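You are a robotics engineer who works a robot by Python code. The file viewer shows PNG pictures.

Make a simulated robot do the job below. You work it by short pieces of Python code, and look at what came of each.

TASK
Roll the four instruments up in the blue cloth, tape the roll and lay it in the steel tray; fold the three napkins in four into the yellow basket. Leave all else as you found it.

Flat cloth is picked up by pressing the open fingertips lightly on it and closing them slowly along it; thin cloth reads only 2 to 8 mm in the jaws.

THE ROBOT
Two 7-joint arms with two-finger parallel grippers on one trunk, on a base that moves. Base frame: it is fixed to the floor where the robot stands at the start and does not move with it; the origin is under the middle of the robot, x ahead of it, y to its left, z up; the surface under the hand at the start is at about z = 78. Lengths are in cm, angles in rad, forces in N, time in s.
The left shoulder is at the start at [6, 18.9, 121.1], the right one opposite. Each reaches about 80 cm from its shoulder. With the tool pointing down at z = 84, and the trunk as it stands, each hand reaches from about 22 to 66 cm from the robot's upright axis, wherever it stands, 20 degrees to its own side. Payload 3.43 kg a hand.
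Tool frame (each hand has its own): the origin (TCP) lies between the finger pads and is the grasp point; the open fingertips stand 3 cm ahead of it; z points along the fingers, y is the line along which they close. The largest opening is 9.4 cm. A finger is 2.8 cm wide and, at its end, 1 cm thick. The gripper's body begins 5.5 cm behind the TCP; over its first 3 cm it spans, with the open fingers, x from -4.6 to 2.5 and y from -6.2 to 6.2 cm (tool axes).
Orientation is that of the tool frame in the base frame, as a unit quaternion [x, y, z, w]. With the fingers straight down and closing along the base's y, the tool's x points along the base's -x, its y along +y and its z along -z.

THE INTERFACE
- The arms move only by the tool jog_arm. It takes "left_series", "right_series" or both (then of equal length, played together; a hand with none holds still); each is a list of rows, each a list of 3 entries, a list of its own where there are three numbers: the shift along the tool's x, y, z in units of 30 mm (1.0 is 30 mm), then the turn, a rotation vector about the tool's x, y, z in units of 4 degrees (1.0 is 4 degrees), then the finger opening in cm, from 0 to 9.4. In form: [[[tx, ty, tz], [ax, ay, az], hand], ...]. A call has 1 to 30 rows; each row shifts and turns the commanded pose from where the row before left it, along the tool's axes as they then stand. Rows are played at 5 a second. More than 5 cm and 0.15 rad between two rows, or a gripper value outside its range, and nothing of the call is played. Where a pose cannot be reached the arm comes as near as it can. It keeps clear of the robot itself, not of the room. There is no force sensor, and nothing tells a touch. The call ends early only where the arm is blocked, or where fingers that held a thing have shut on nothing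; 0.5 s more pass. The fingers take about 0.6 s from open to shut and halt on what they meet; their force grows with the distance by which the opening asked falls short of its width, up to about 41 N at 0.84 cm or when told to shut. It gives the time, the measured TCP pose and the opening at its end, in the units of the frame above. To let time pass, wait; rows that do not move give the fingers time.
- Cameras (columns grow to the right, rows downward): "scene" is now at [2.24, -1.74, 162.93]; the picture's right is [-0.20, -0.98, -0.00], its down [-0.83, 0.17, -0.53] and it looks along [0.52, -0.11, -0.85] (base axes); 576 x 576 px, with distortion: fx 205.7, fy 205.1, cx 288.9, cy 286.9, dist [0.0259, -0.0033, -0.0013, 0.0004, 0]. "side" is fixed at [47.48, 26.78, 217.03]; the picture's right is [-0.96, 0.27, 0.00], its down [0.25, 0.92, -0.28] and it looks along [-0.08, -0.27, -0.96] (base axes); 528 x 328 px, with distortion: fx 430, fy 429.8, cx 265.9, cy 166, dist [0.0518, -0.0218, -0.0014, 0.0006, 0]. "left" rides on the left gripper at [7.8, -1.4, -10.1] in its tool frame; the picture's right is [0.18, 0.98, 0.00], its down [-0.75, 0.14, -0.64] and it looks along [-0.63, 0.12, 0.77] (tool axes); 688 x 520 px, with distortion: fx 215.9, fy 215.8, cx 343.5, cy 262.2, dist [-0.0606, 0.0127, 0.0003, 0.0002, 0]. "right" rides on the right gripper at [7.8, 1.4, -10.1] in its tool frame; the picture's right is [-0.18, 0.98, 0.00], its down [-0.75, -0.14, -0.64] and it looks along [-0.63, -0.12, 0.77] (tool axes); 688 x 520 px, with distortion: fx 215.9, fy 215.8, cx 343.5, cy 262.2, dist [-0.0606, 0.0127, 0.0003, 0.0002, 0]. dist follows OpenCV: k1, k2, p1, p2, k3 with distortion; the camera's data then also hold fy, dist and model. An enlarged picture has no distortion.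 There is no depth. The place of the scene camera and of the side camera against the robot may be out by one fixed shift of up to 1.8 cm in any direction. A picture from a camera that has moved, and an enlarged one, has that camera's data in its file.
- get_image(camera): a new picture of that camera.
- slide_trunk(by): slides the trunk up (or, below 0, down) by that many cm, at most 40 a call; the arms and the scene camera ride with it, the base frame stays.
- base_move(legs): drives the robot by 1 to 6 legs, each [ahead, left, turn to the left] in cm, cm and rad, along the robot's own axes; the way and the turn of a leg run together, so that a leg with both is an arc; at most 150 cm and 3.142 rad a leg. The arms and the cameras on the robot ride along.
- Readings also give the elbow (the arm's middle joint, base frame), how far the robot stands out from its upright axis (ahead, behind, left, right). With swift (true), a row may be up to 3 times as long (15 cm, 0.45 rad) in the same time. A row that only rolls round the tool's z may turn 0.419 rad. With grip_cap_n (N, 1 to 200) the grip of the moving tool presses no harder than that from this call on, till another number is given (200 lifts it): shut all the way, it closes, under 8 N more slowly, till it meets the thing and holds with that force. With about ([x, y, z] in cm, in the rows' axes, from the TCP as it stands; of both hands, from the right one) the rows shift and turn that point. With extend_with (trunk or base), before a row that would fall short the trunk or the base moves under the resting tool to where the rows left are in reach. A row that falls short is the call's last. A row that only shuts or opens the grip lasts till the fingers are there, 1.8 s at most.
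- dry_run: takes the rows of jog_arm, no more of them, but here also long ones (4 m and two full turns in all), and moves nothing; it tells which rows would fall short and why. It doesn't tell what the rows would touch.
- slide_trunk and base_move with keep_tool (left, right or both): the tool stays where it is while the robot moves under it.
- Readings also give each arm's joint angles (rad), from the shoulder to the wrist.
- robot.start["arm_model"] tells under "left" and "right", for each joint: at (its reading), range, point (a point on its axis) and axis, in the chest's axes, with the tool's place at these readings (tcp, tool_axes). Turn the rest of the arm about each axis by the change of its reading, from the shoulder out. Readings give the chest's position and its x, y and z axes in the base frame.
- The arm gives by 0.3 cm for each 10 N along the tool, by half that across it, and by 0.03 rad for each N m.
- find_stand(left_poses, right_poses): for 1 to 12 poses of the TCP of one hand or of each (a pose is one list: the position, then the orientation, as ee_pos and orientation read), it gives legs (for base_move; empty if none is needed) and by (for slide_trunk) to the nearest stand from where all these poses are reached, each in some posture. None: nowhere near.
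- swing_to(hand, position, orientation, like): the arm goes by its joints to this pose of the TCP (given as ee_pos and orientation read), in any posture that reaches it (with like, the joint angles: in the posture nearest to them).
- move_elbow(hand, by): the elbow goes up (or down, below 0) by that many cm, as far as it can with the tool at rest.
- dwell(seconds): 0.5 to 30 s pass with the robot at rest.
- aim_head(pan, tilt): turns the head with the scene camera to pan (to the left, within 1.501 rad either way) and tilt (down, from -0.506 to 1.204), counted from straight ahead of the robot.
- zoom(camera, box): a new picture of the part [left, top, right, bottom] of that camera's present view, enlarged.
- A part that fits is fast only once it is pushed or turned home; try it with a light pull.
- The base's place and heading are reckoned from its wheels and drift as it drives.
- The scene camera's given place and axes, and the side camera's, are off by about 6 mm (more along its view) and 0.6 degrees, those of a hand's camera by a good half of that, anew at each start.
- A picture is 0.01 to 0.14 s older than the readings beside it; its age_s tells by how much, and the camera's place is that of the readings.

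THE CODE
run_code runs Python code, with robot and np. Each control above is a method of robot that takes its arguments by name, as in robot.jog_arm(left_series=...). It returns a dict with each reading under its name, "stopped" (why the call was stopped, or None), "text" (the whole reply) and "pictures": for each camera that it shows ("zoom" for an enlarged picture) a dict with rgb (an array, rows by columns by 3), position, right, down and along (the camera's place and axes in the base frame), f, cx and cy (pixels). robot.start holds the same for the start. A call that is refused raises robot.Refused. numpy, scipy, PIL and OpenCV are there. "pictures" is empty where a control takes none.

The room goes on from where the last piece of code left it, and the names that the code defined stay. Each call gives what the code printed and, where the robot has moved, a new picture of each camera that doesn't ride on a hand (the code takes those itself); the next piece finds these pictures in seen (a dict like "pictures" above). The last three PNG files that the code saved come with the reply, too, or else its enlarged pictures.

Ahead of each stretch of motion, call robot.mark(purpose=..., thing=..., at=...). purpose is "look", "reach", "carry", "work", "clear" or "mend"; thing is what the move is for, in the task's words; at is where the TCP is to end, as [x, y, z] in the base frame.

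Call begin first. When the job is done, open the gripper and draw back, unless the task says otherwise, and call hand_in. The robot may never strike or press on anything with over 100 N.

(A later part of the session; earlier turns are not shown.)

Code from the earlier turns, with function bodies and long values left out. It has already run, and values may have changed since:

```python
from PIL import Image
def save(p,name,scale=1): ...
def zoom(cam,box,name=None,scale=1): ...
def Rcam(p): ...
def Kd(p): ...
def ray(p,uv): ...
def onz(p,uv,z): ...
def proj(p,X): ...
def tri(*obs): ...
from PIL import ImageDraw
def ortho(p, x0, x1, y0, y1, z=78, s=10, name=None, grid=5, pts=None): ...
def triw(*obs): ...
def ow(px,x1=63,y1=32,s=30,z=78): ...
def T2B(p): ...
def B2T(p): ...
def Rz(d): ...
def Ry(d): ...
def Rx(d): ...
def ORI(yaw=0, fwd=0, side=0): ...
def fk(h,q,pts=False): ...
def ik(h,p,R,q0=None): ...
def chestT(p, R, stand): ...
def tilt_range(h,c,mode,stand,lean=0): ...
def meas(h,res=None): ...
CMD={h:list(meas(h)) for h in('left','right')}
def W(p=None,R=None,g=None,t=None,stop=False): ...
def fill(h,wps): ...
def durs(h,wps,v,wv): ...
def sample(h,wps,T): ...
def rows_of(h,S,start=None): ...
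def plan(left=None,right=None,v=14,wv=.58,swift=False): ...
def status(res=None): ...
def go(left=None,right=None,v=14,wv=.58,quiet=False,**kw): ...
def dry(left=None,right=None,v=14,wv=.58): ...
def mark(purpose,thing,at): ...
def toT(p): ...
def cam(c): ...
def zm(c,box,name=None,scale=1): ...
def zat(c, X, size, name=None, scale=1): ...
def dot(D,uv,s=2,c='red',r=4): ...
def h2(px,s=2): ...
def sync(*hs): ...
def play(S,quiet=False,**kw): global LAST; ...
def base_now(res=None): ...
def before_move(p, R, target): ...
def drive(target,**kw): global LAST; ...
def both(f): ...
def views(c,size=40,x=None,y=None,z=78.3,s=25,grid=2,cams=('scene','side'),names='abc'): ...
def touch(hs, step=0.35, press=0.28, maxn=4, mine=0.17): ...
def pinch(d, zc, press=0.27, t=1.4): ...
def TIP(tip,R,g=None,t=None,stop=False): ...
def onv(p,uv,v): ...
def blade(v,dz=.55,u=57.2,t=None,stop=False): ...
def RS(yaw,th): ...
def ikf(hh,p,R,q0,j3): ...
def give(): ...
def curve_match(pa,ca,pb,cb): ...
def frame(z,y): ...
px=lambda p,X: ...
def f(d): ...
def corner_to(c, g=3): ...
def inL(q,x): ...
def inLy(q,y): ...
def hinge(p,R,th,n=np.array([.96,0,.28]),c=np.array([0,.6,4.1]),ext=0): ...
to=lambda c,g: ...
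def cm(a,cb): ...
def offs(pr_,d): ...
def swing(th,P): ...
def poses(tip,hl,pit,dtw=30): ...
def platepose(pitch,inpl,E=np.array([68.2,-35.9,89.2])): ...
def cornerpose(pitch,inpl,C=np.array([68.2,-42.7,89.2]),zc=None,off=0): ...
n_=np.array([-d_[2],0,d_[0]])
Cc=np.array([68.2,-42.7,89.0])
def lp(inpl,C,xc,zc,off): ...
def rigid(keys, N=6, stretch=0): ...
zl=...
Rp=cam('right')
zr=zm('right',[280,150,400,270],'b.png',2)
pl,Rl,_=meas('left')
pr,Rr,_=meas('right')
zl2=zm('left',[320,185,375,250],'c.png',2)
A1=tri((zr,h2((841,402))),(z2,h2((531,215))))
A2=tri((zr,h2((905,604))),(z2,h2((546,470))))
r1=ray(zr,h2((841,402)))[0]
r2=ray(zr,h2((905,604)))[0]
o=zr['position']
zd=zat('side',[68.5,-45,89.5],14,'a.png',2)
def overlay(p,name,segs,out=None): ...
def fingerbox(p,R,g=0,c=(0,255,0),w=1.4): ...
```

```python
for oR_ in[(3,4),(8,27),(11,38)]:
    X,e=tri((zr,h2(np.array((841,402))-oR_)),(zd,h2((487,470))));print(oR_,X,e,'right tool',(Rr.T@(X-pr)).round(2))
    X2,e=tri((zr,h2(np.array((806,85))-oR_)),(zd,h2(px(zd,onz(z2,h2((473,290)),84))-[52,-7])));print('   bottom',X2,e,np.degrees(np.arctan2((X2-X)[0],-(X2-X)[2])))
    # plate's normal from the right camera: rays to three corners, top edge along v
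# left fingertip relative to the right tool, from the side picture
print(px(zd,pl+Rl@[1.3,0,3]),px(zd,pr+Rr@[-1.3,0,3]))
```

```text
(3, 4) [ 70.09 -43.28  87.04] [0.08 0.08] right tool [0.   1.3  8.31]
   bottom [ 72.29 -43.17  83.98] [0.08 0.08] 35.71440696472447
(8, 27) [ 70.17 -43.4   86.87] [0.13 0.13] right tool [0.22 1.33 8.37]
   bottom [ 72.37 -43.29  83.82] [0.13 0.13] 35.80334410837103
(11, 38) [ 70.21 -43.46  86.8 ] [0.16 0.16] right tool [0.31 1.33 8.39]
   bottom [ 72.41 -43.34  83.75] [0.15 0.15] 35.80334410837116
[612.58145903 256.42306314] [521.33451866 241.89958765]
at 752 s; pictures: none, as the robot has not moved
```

```python
def toolray(p,uv,P,R): return R.T@(p['position']-P),R.T@ray(p,h2(uv))[0]
# left fingers' step corners and right fingers' step corners in the left zoom zl
o,a1=toolray(zl,(422,793),pl,Rl);_,a2=toolray(zl,(884,860),pl,Rl)
for xs in(1.4,):
    A=o+a1*(xs-o[0])/a1[0];B=o+a2*(xs-o[0])/a2[0];print('left step',A.round(2),B.round(2),np.linalg.norm(A-B))
wd=np.linalg.norm(A-B)
_,t1=toolray(zl,(650,625),pl,Rl);T_=o+t1*(1.4-o[0])/t1[0];print('left tip',T_.round(2))
_,b1=toolray(zl,(556,312),pl,Rl);_,b2=toolray(zl,(895,400),pl,Rl)
yR=Rl.T@Rr[:,1]
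s=np.linalg.lstsq(np.c_[-b1,b2],yR*wd,rcond=None)[0];print('right step',(o+s[0]*b1).round(2),(o+s[1]*b2).round(2))
# depth from width only
for zz in(6,6.5,7,7.5):
    A=o+b1*(zz-o[2])/b1[2];B=o+b2*(zz-o[2])/b2[2];_,c=toolray(zl,(673,567),pl,Rl);E=o+c*(zz-o[2])/c[2];print(zz,A.round(2),B.round(2),round(np.linalg.norm(A-B),2),'tape entry',E.round(2))
```

```text
left step [ 1.4  -1.71 -0.  ] [1.4  1.42 0.08] 3.1386927670048377
left tip [ 1.4  -0.17  2.94]
right step [ 2.56 -1.22  6.26] [2.4  1.91 6.16]
6 [ 2.65 -1.23  6.  ] [2.45 1.88 6.  ] 3.11 tape entry [0.52 0.24 6.  ]
6.5 [ 2.49 -1.22  6.5 ] [2.28 1.98 6.5 ] 3.21 tape entry [0.29 0.29 6.5 ]
7 [ 2.33 -1.21  7.  ] [2.12 2.09 7.  ] 3.3 tape entry [0.07 0.35 7.  ]
7.5 [ 2.16 -1.2   7.5 ] [1.95 2.19 7.5 ] 3.4 tape entry [-0.16  0.4   7.5 ]
at 752 s; pictures: none, as the robot has not moved
```

```python
RLc=CMD['left'][1];RRc=CMD['right'][1]
mv=RRc@np.array([3.05,0,5.45]);corr=RLc@np.array([.5,-.33,.35])
tL=CMD['left'][0]+mv-corr;tR=CMD['right'][0]+mv
mark('carry','tape',tL)
r_=dry(left=[W(tL,t=1.6)],right=[W(tR,t=1.6)])
if 'every row' in r_['text']:
    go(left=[W(tL,t=1.6)],right=[W(tR,t=1.6)])
    zd=zat('side',[69.5,-44,88],12,'a.png',2);zr=zm('right',[300,170,390,260],'b.png',2);zl=zm('left',[305,165,395,255],'c.png',2)
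```

```text
8 rows; every row is in reach
l p [ 68.88 -39.17  89.2 ] err [-0.14 -0.01  0.15] aerr 0.006 g 0.13 q [-0.77  1.61  0.09  0.57  1.99  0.32  0.19] elb [ 44.  -7. 115.]
r p [ 70.86 -47.41  87.85] err [-0.19 -0.03  0.18] aerr 0.002 g 0.13 q [ 0.77  1.52  0.24  0.55 -2.12 -1.24  0.05] elb [ 44. -45. 116.]
t 754.6 stopped None base [15.47, -6.59, -0.138] chest [15.62, -6.95, 120.9]
at 755 s; pictures: scene, side, a.png, b.png, c.png
```

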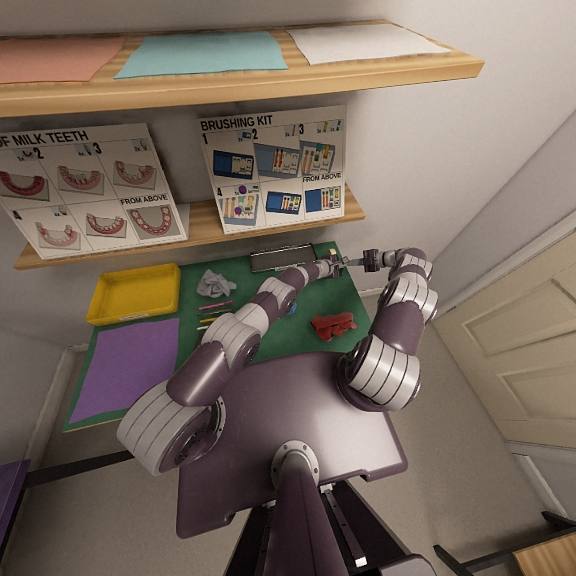

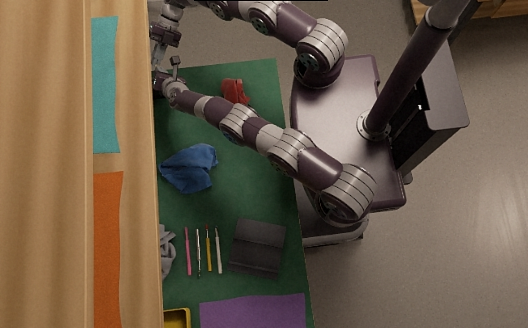

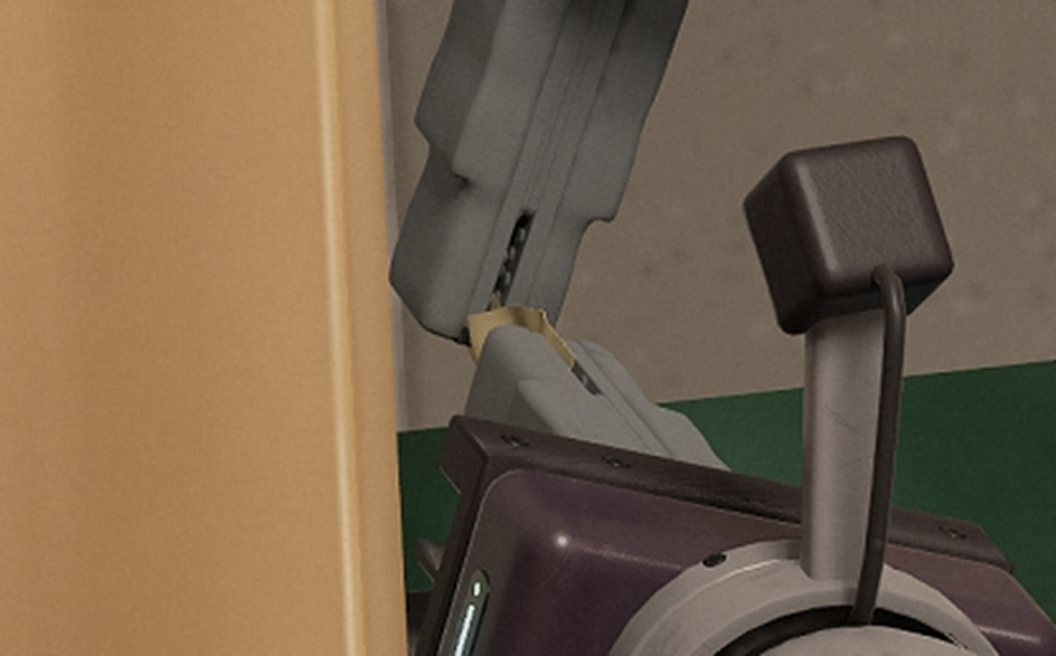

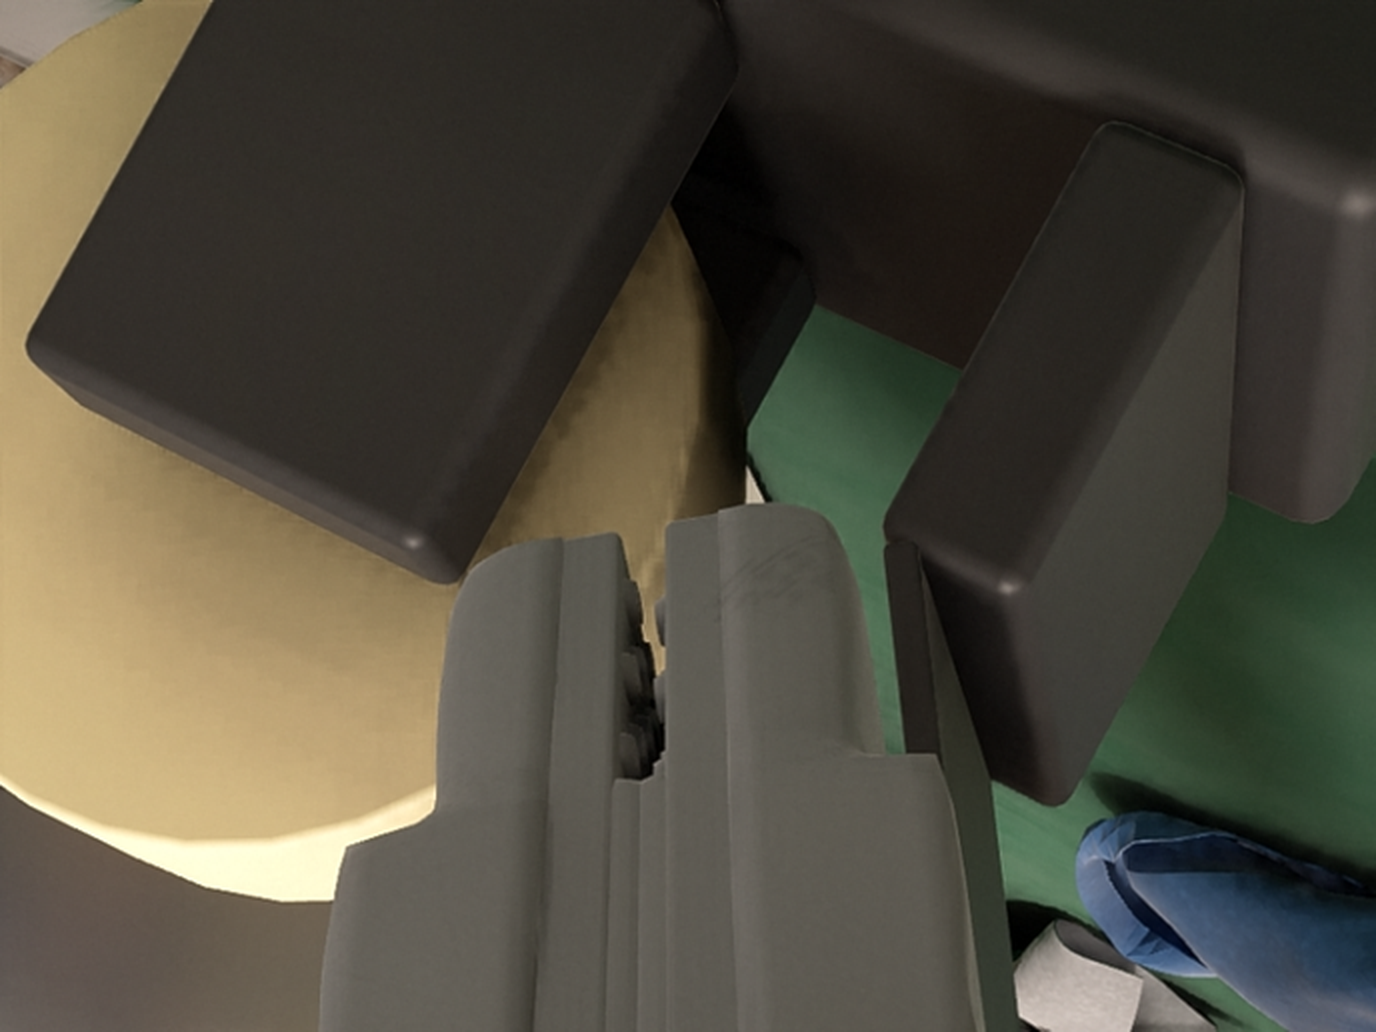

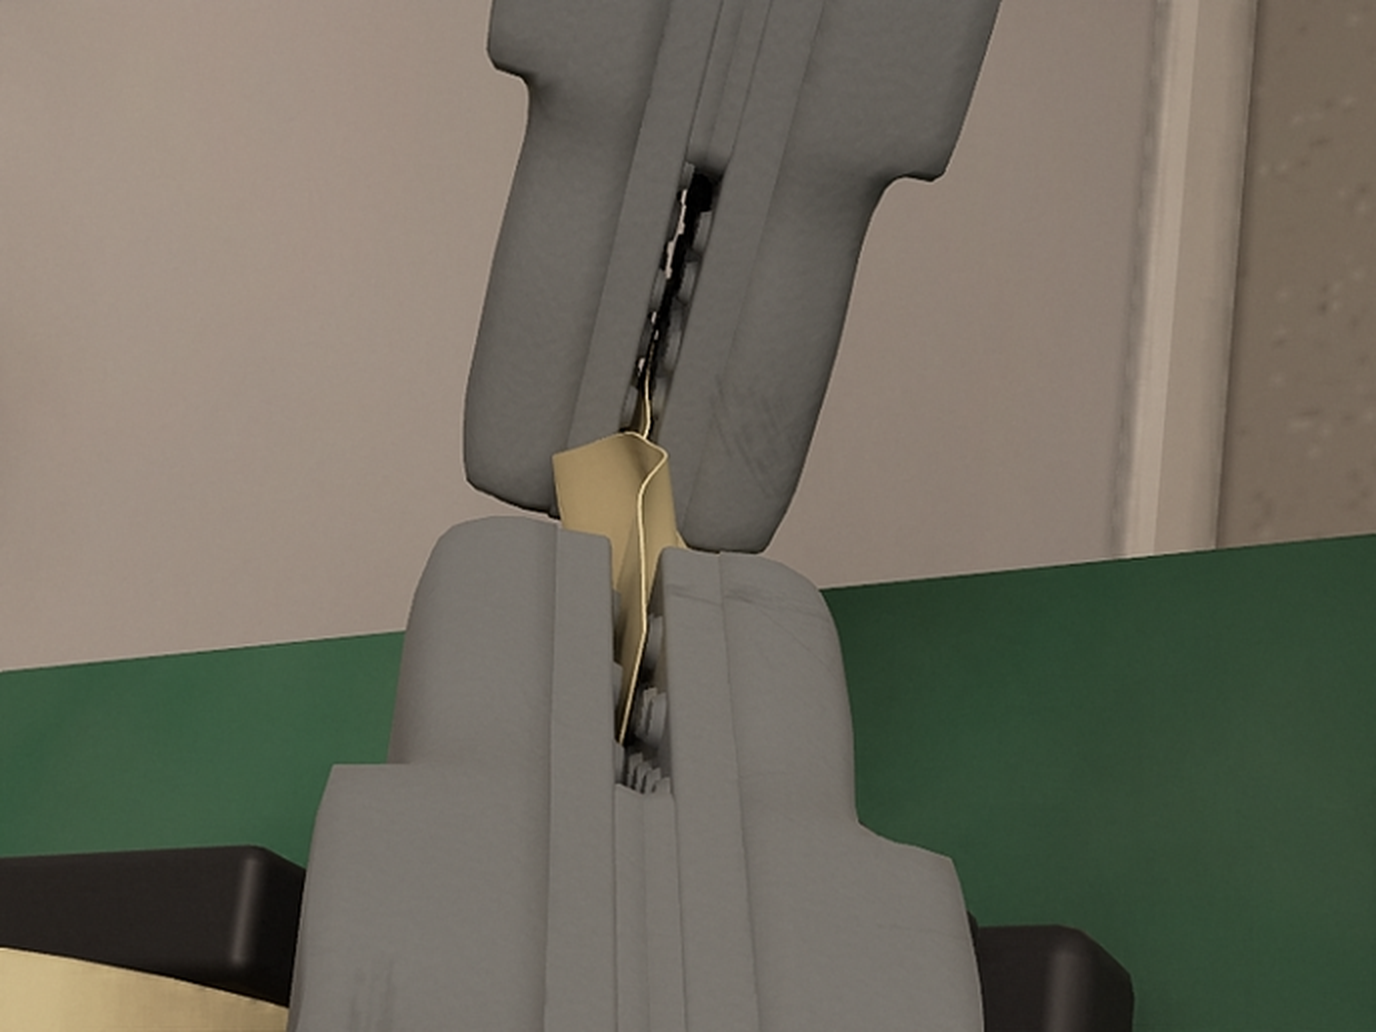

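```python
pl,Rl,_=meas('left');pr,Rr,_=meas('right')
X2=np.array([72.36,-43.27,83.85]);X1=np.array([70.15,-43.37,86.9])
print('pred bottom',px(zr,X2),'top',px(zr,X1),'tip',px(zr,pr+Rr@[1.3,-.18,3]),px(zr,pr+Rr@[1.3,.18,3]))
print('corner in right tool',(Rr.T@(X1-pr)).round(2),(Rr.T@(X2-pr)).round(2))
o,b1=toolray(zl,(488,55),pl,Rl);_,b2=toolray(zl,(945,178),pl,Rl)
s=np.linalg.lstsq(np.c_[-b1,b2],Rl.T@Rr[:,1]*3.14,rcond=None)[0];print('right step',(o+s[0]*b1).round(2),(o+s[1]*b2).round(2))
zs=zat('scene',[70,-43,87],9,'a.png',2)
```

```text
pred bottom [898.44348128 500.90282151] top [ 958.23782631 1019.09737862] tip [607.15557224 500.62439121] [667.65989112 490.26044457]
corner in right tool [-2.81  1.41  2.81] [-0.44  1.51  5.74]
right step [ 2.83 -1.43  6.51] [2.65 1.7  6.4 ]
at 755 s; pictures: a.png
```

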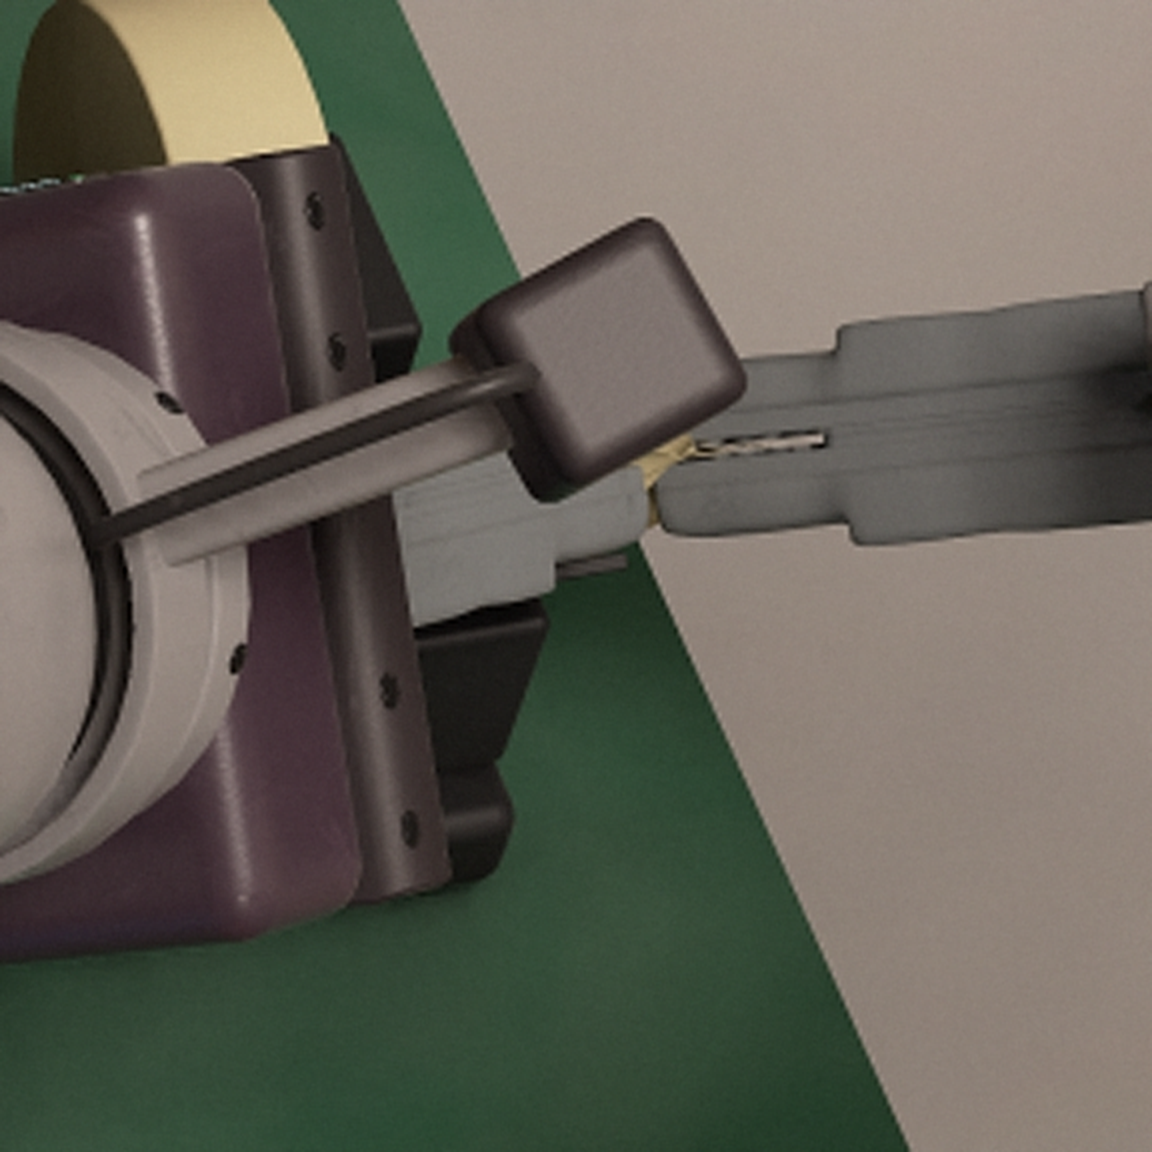

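```python
tL=CMD['left'][0]-n_*1.7;tR=CMD['right'][0]-n_*1.7+RLc@[0,0,.12]
mark('work','tape',tL)
go(left=[W(tL,t=1.6)],right=[W(tR,t=1.6)])
def three(X=(70,-43,87)):
    global zs,zd,zl
    zd=zat('side',X,10,'a.png',2);zs=zat('scene',X,7,'b.png',2);zl=zm('left',[305,165,395,255],'c.png',2)
three()
```

```text
l p [ 67.59 -39.11  88.3 ] err [-0.06  0.05  0.25] aerr 0.008 g 0.13 q [-0.79  1.54  0.23  0.53  2.12  0.32  0.06] elb [ 44.  -7. 115.]
r p [ 69.59 -47.48  86.94] err [-0.13 -0.    0.34] aerr 0.005 g 0.13 q [ 0.79  1.5   0.27  0.58 -2.11 -1.24  0.  ] elb [ 44. -45. 115.]
t 756.5 stopped None base [15.47, -6.59, -0.138] chest [15.65, -6.91, 120.91]
at 756 s; pictures: scene, side, a.png, b.png, c.png
```

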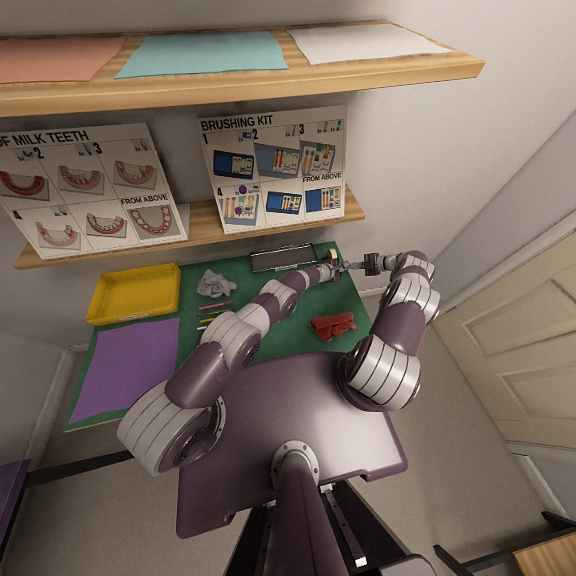

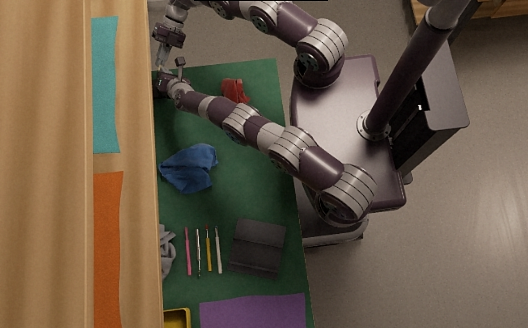

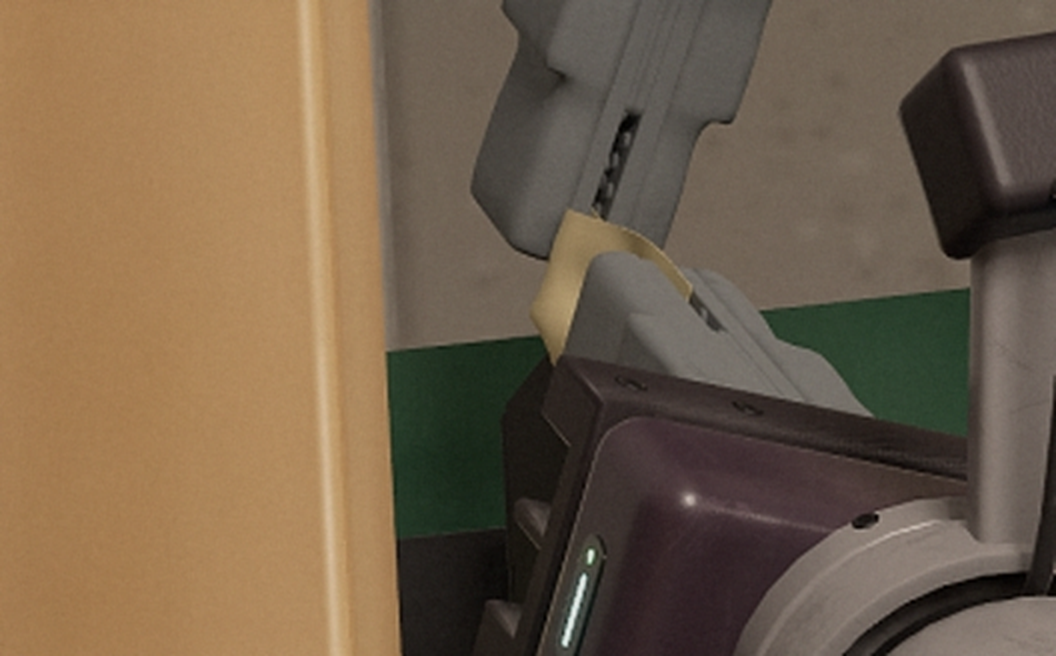

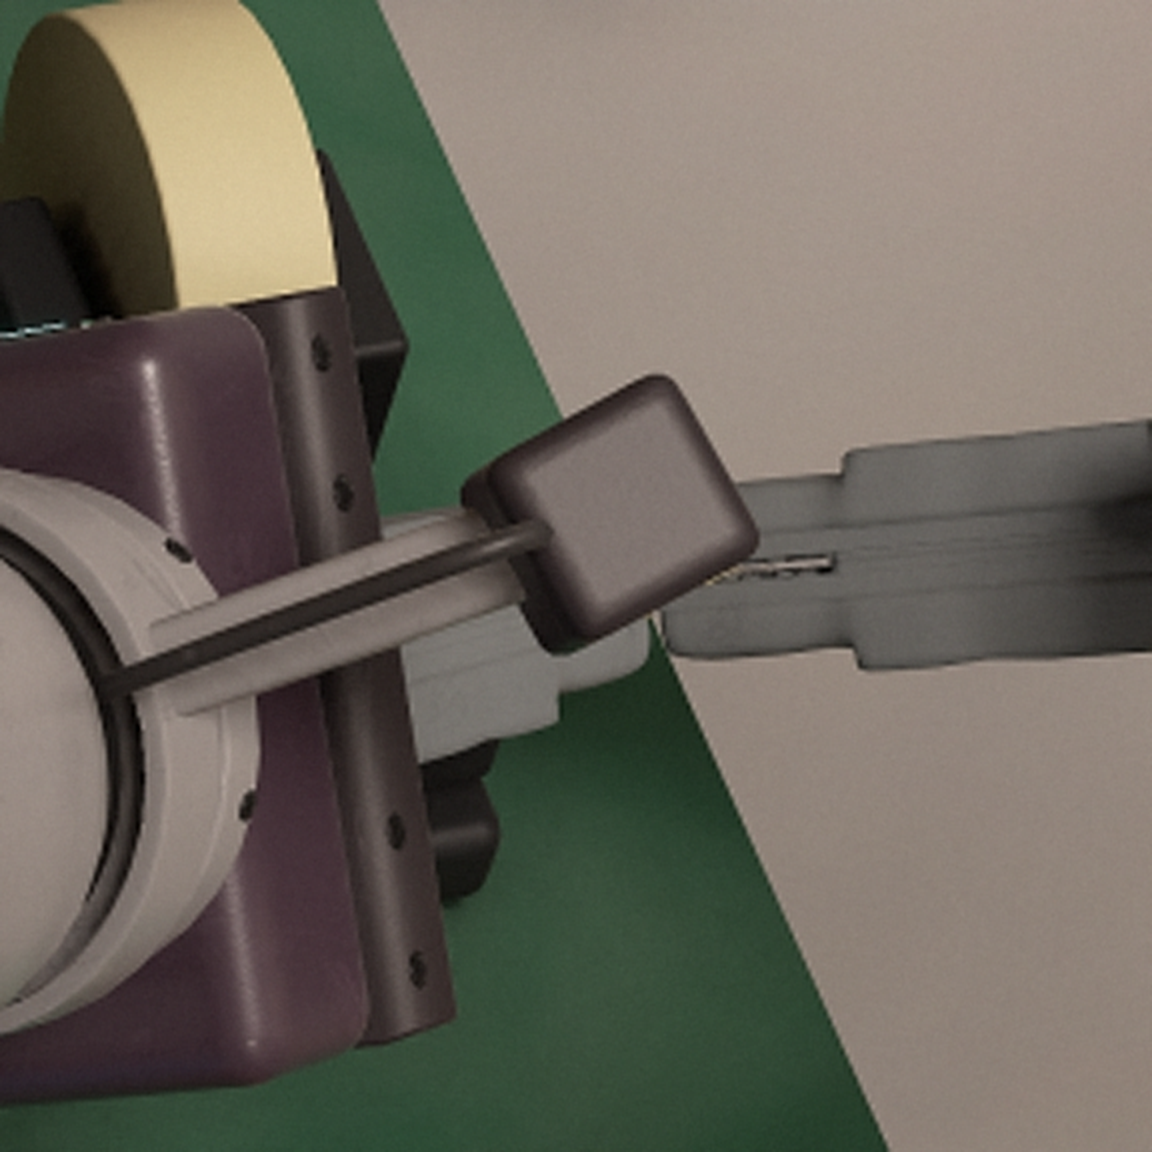

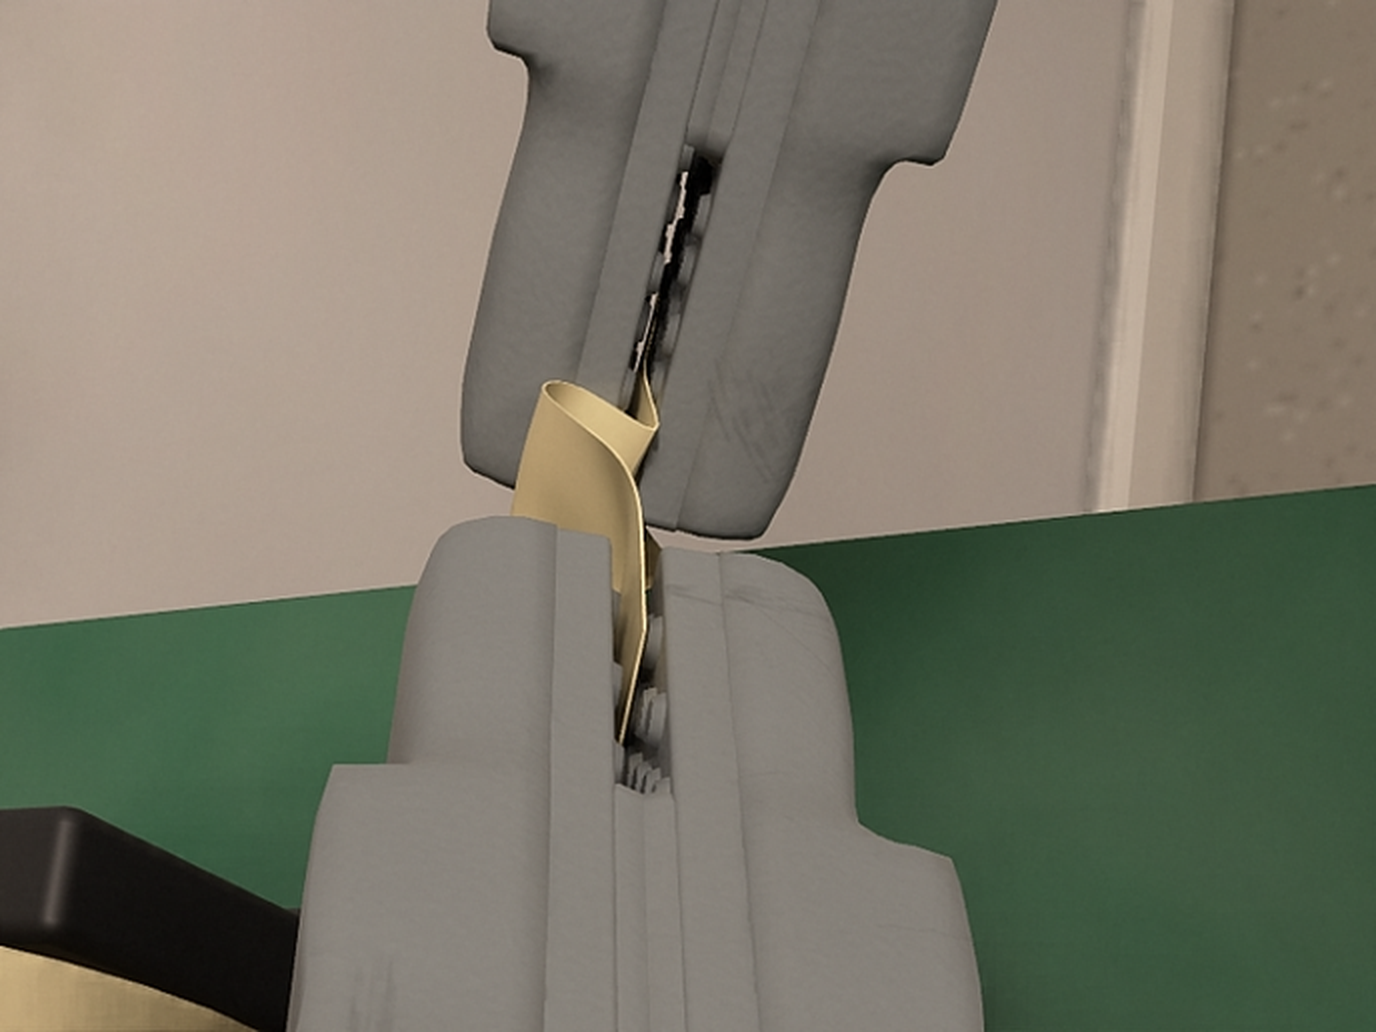

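```python
tL=CMD['left'][0]-RLc@[0,0,.2]-n_*.1;tR=CMD['right'][0]+RLc@[0,0,.6]-n_*.1
go(left=[W(tL,t=1.2)],right=[W(tR,t=1.2)])
three()
```

```text
l p [ 67.34 -38.94  88.22] err [-0.15  0.07  0.12] aerr 0.009 g 0.13 q [-0.79  1.53  0.26  0.53  2.13  0.31  0.05] elb [ 44.  -7. 115.]
r p [ 69.54 -47.77  86.63] err [-0.33  0.17  0.4 ] aerr 0.018 g 0.13 q [ 0.79  1.57  0.22  0.53 -2.13 -1.27  0.04] elb [ 44. -45. 114.]
t 757.8 stopped None base [15.46, -6.59, -0.138] chest [15.57, -6.84, 120.92]
at 758 s; pictures: scene, side, a.png, b.png, c.png
```

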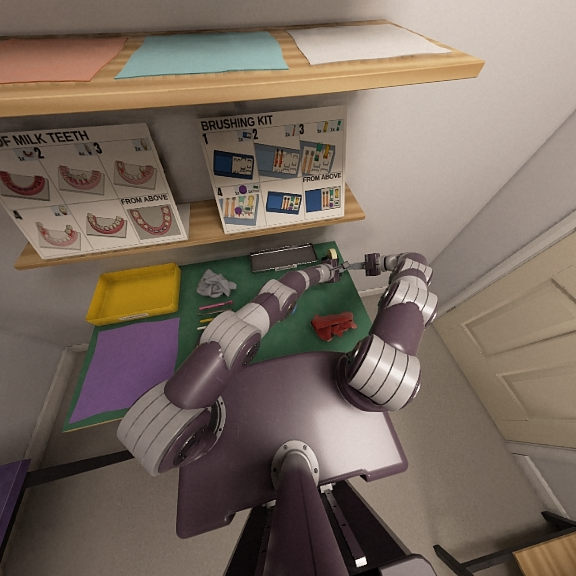

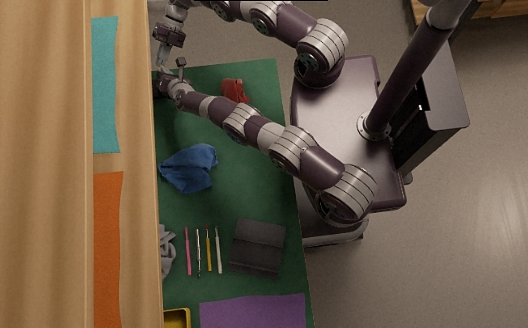

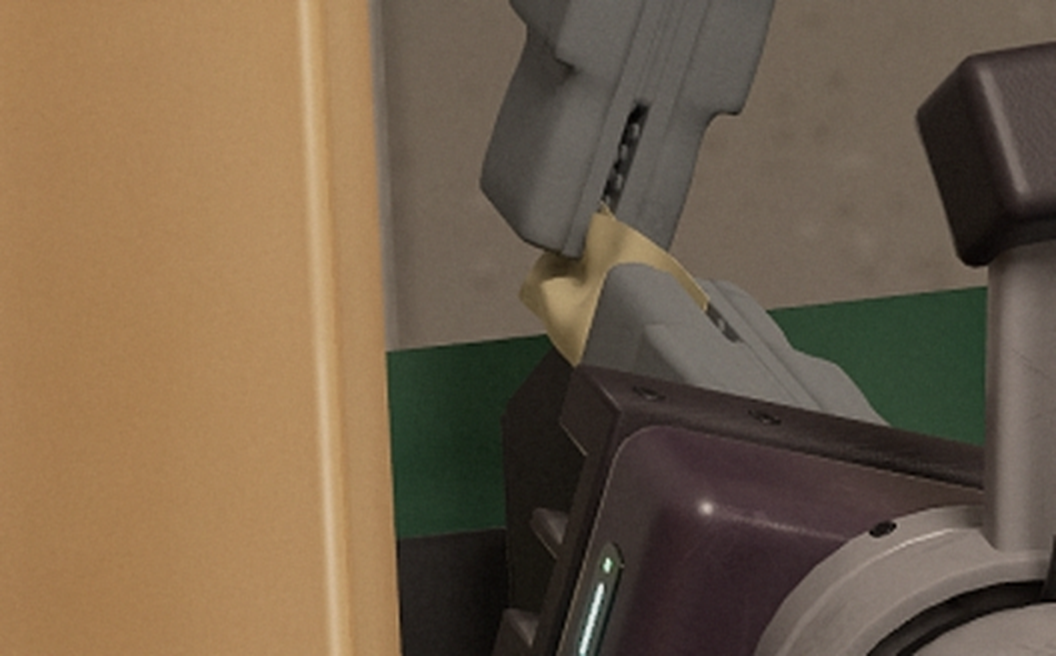

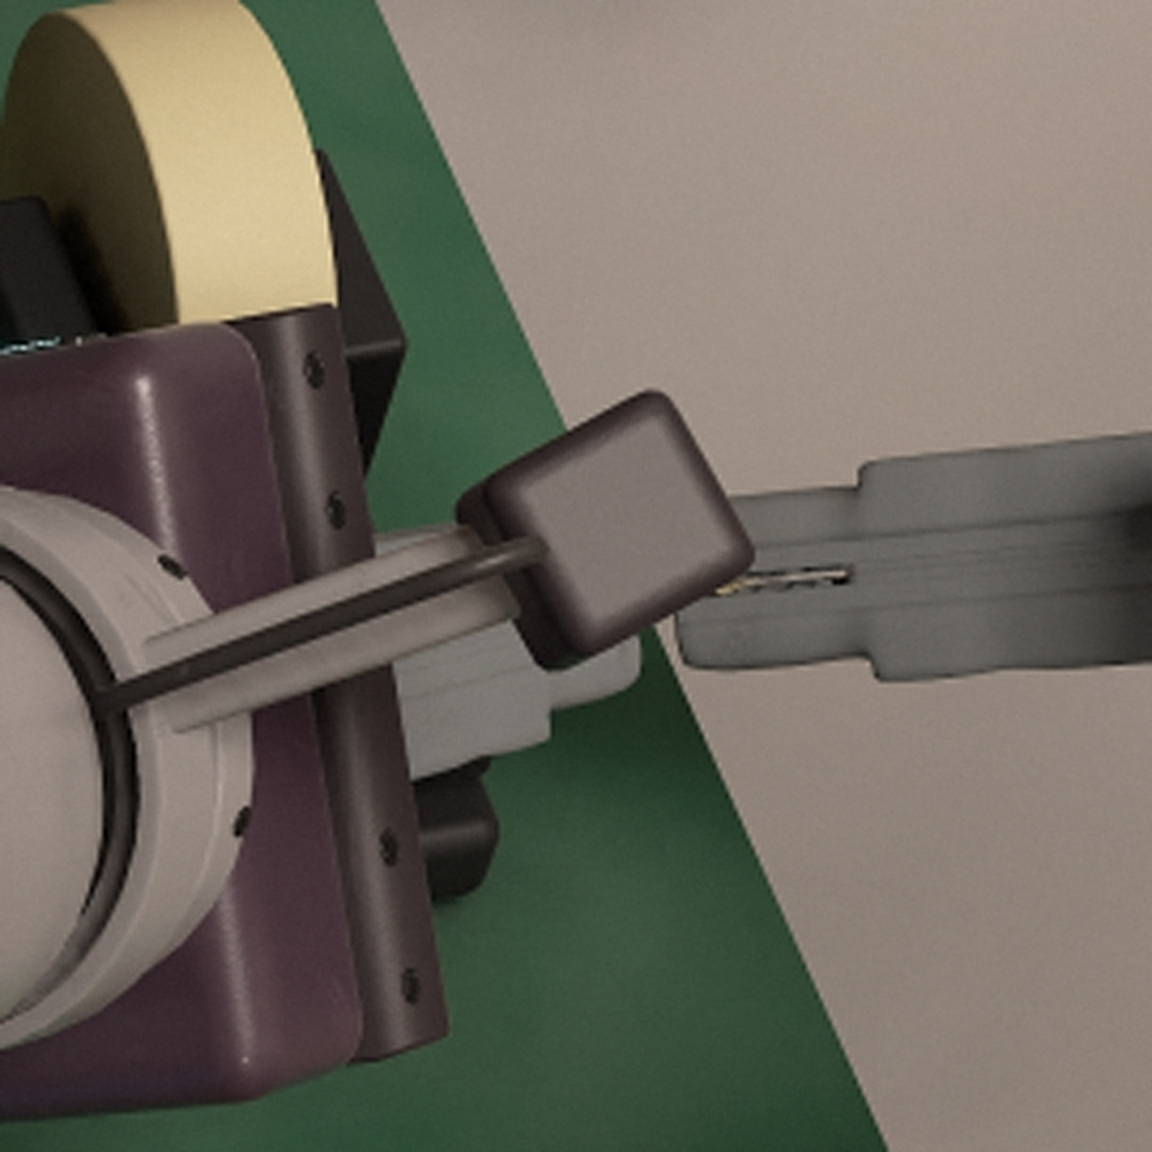

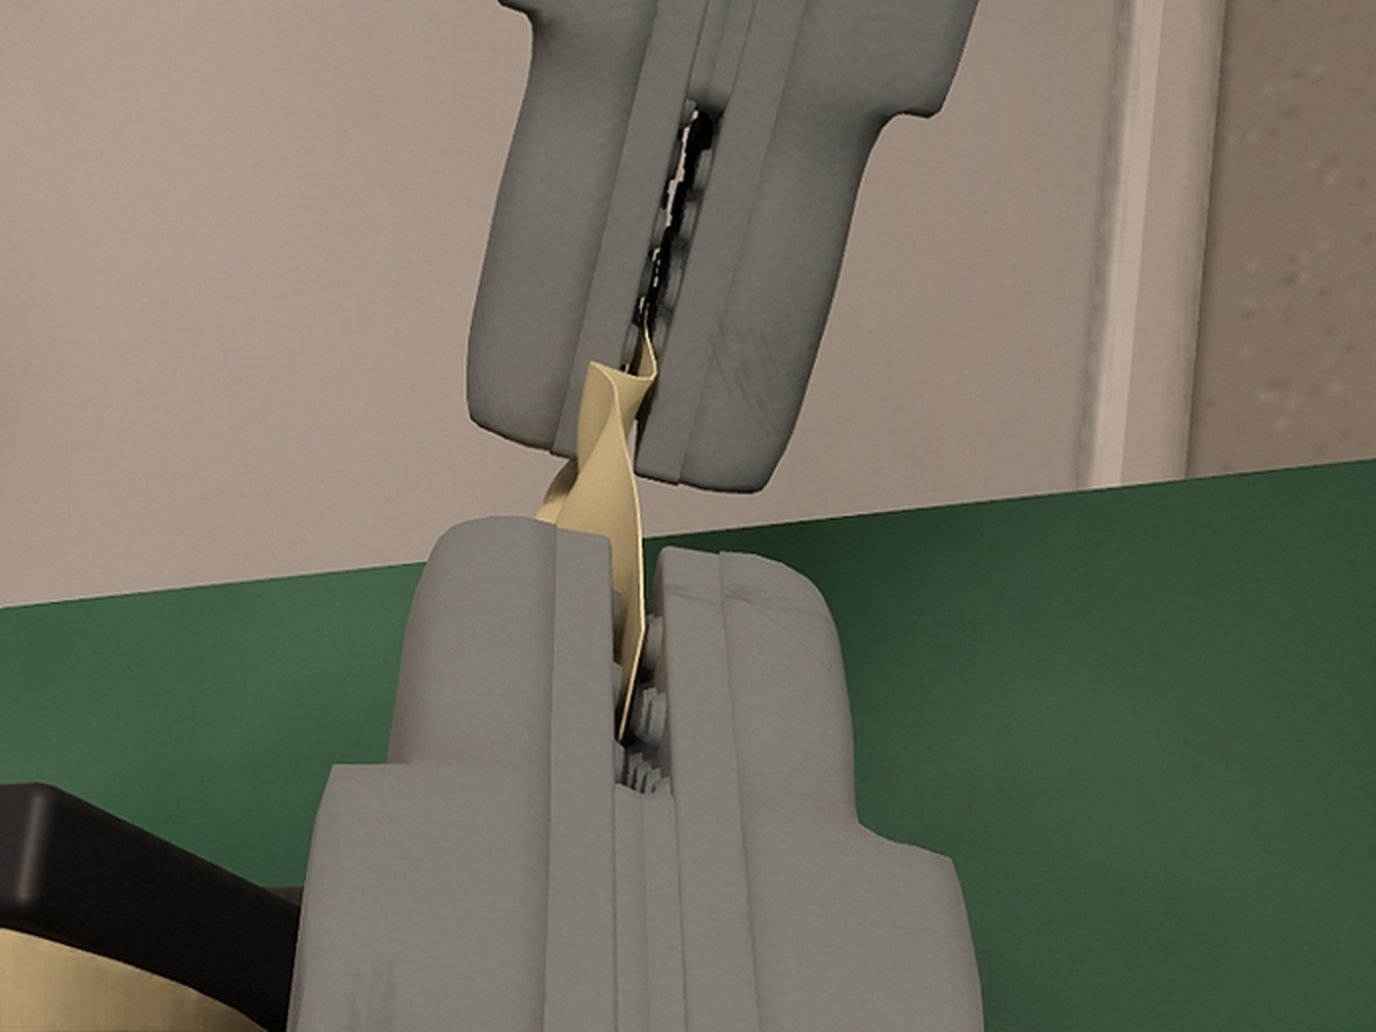

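```python
mark('clear','tape',CMD['right'][0]+n_*.4)
go(right=[W(CMD['right'][0]+n_*.4,None,1.4,t=1.0)])
three()
```

```text
l p [ 67.33 -39.03  88.29] err [-0.16 -0.01  0.19] aerr 0.005 g 0.13 q [-0.79  1.52  0.27  0.53  2.14  0.32  0.04] elb [ 44.  -7. 115.]
r p [ 70.05 -47.93  86.58] err [-0.13  0.    0.11] aerr 0.003 g 1.42 q [ 0.79  1.57  0.21  0.52 -2.13 -1.26  0.05] elb [ 44. -45. 114.]
t 759.2 stopped None base [15.47, -6.59, -0.138] chest [15.65, -6.94, 120.91]
at 759 s; pictures: scene, side, a.png, b.png, c.png
```

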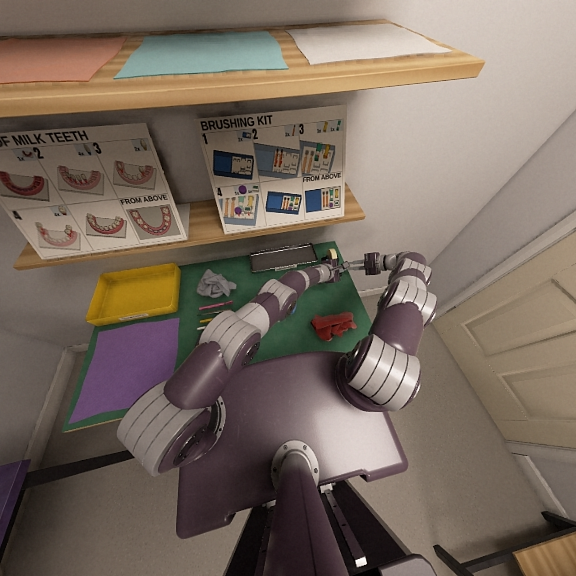

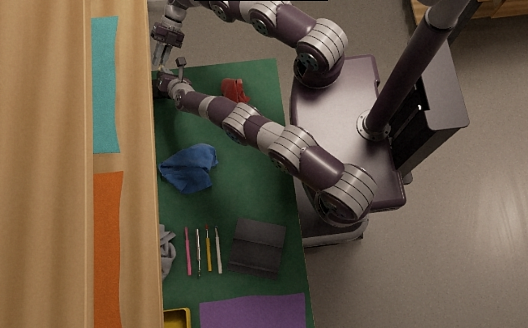

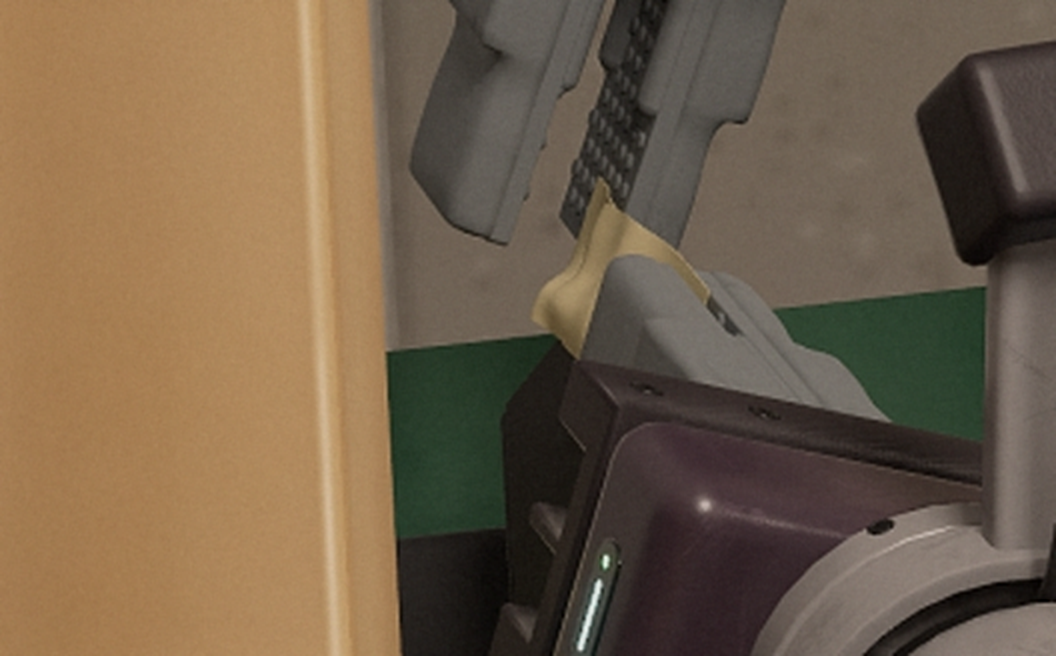

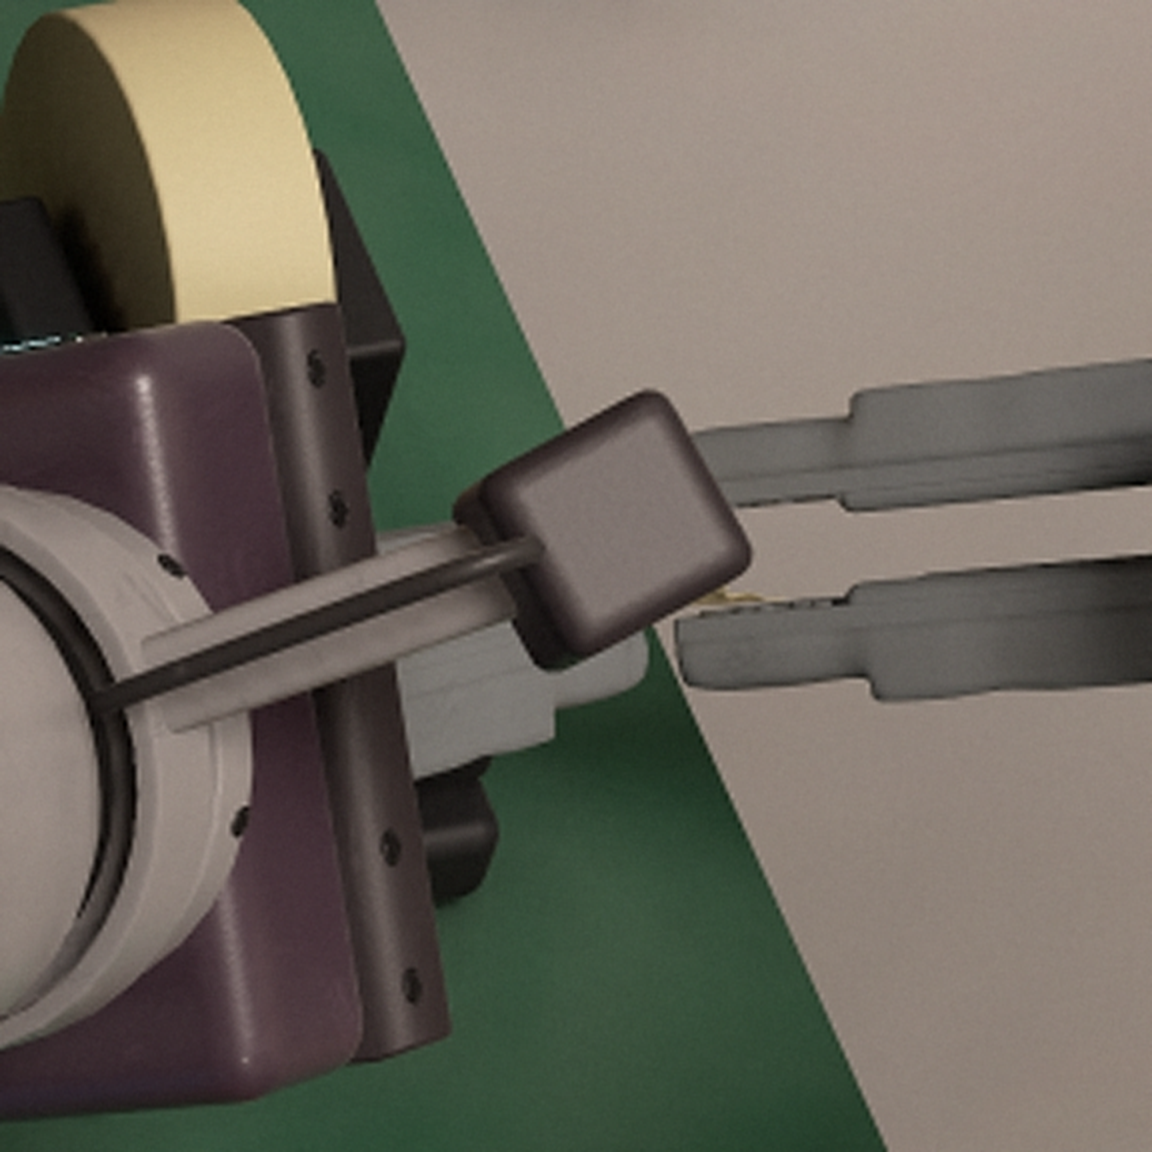

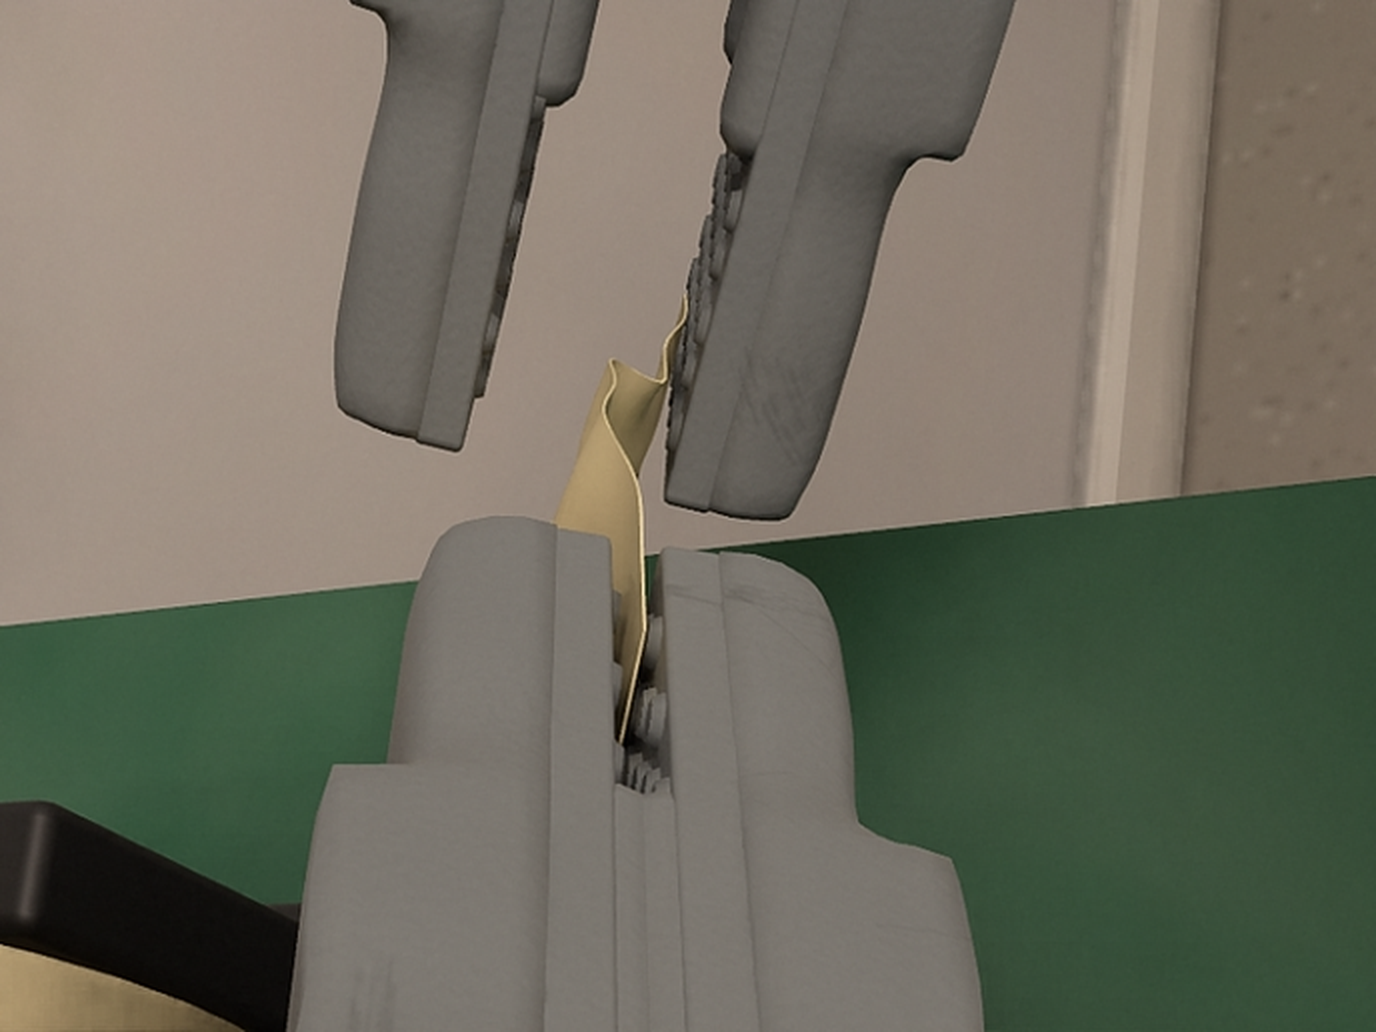

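```python
RRc=CMD['right'][1]
go(right=[W(CMD['right'][0]-n_*.3+RRc@[.3,0,-.4],None,2.6,t=1.4)])
three()
```

```text
l p [ 67.33 -39.02  88.28] err [-0.16 -0.    0.18] aerr 0.005 g 0.13 q [-0.79  1.52  0.27  0.53  2.14  0.32  0.04] elb [ 44.  -7. 115.]
r p [ 69.73 -48.44  86.44] err [-0.12 -0.02  0.08] aerr 0.002 g 2.71 q [ 0.8   1.59  0.2   0.51 -2.13 -1.26  0.05] elb [ 44. -45. 114.]
t 761.3 stopped None base [15.47, -6.59, -0.138] chest [15.65, -6.93, 120.91]
at 761 s; pictures: scene, side, a.png, b.png, c.png
```

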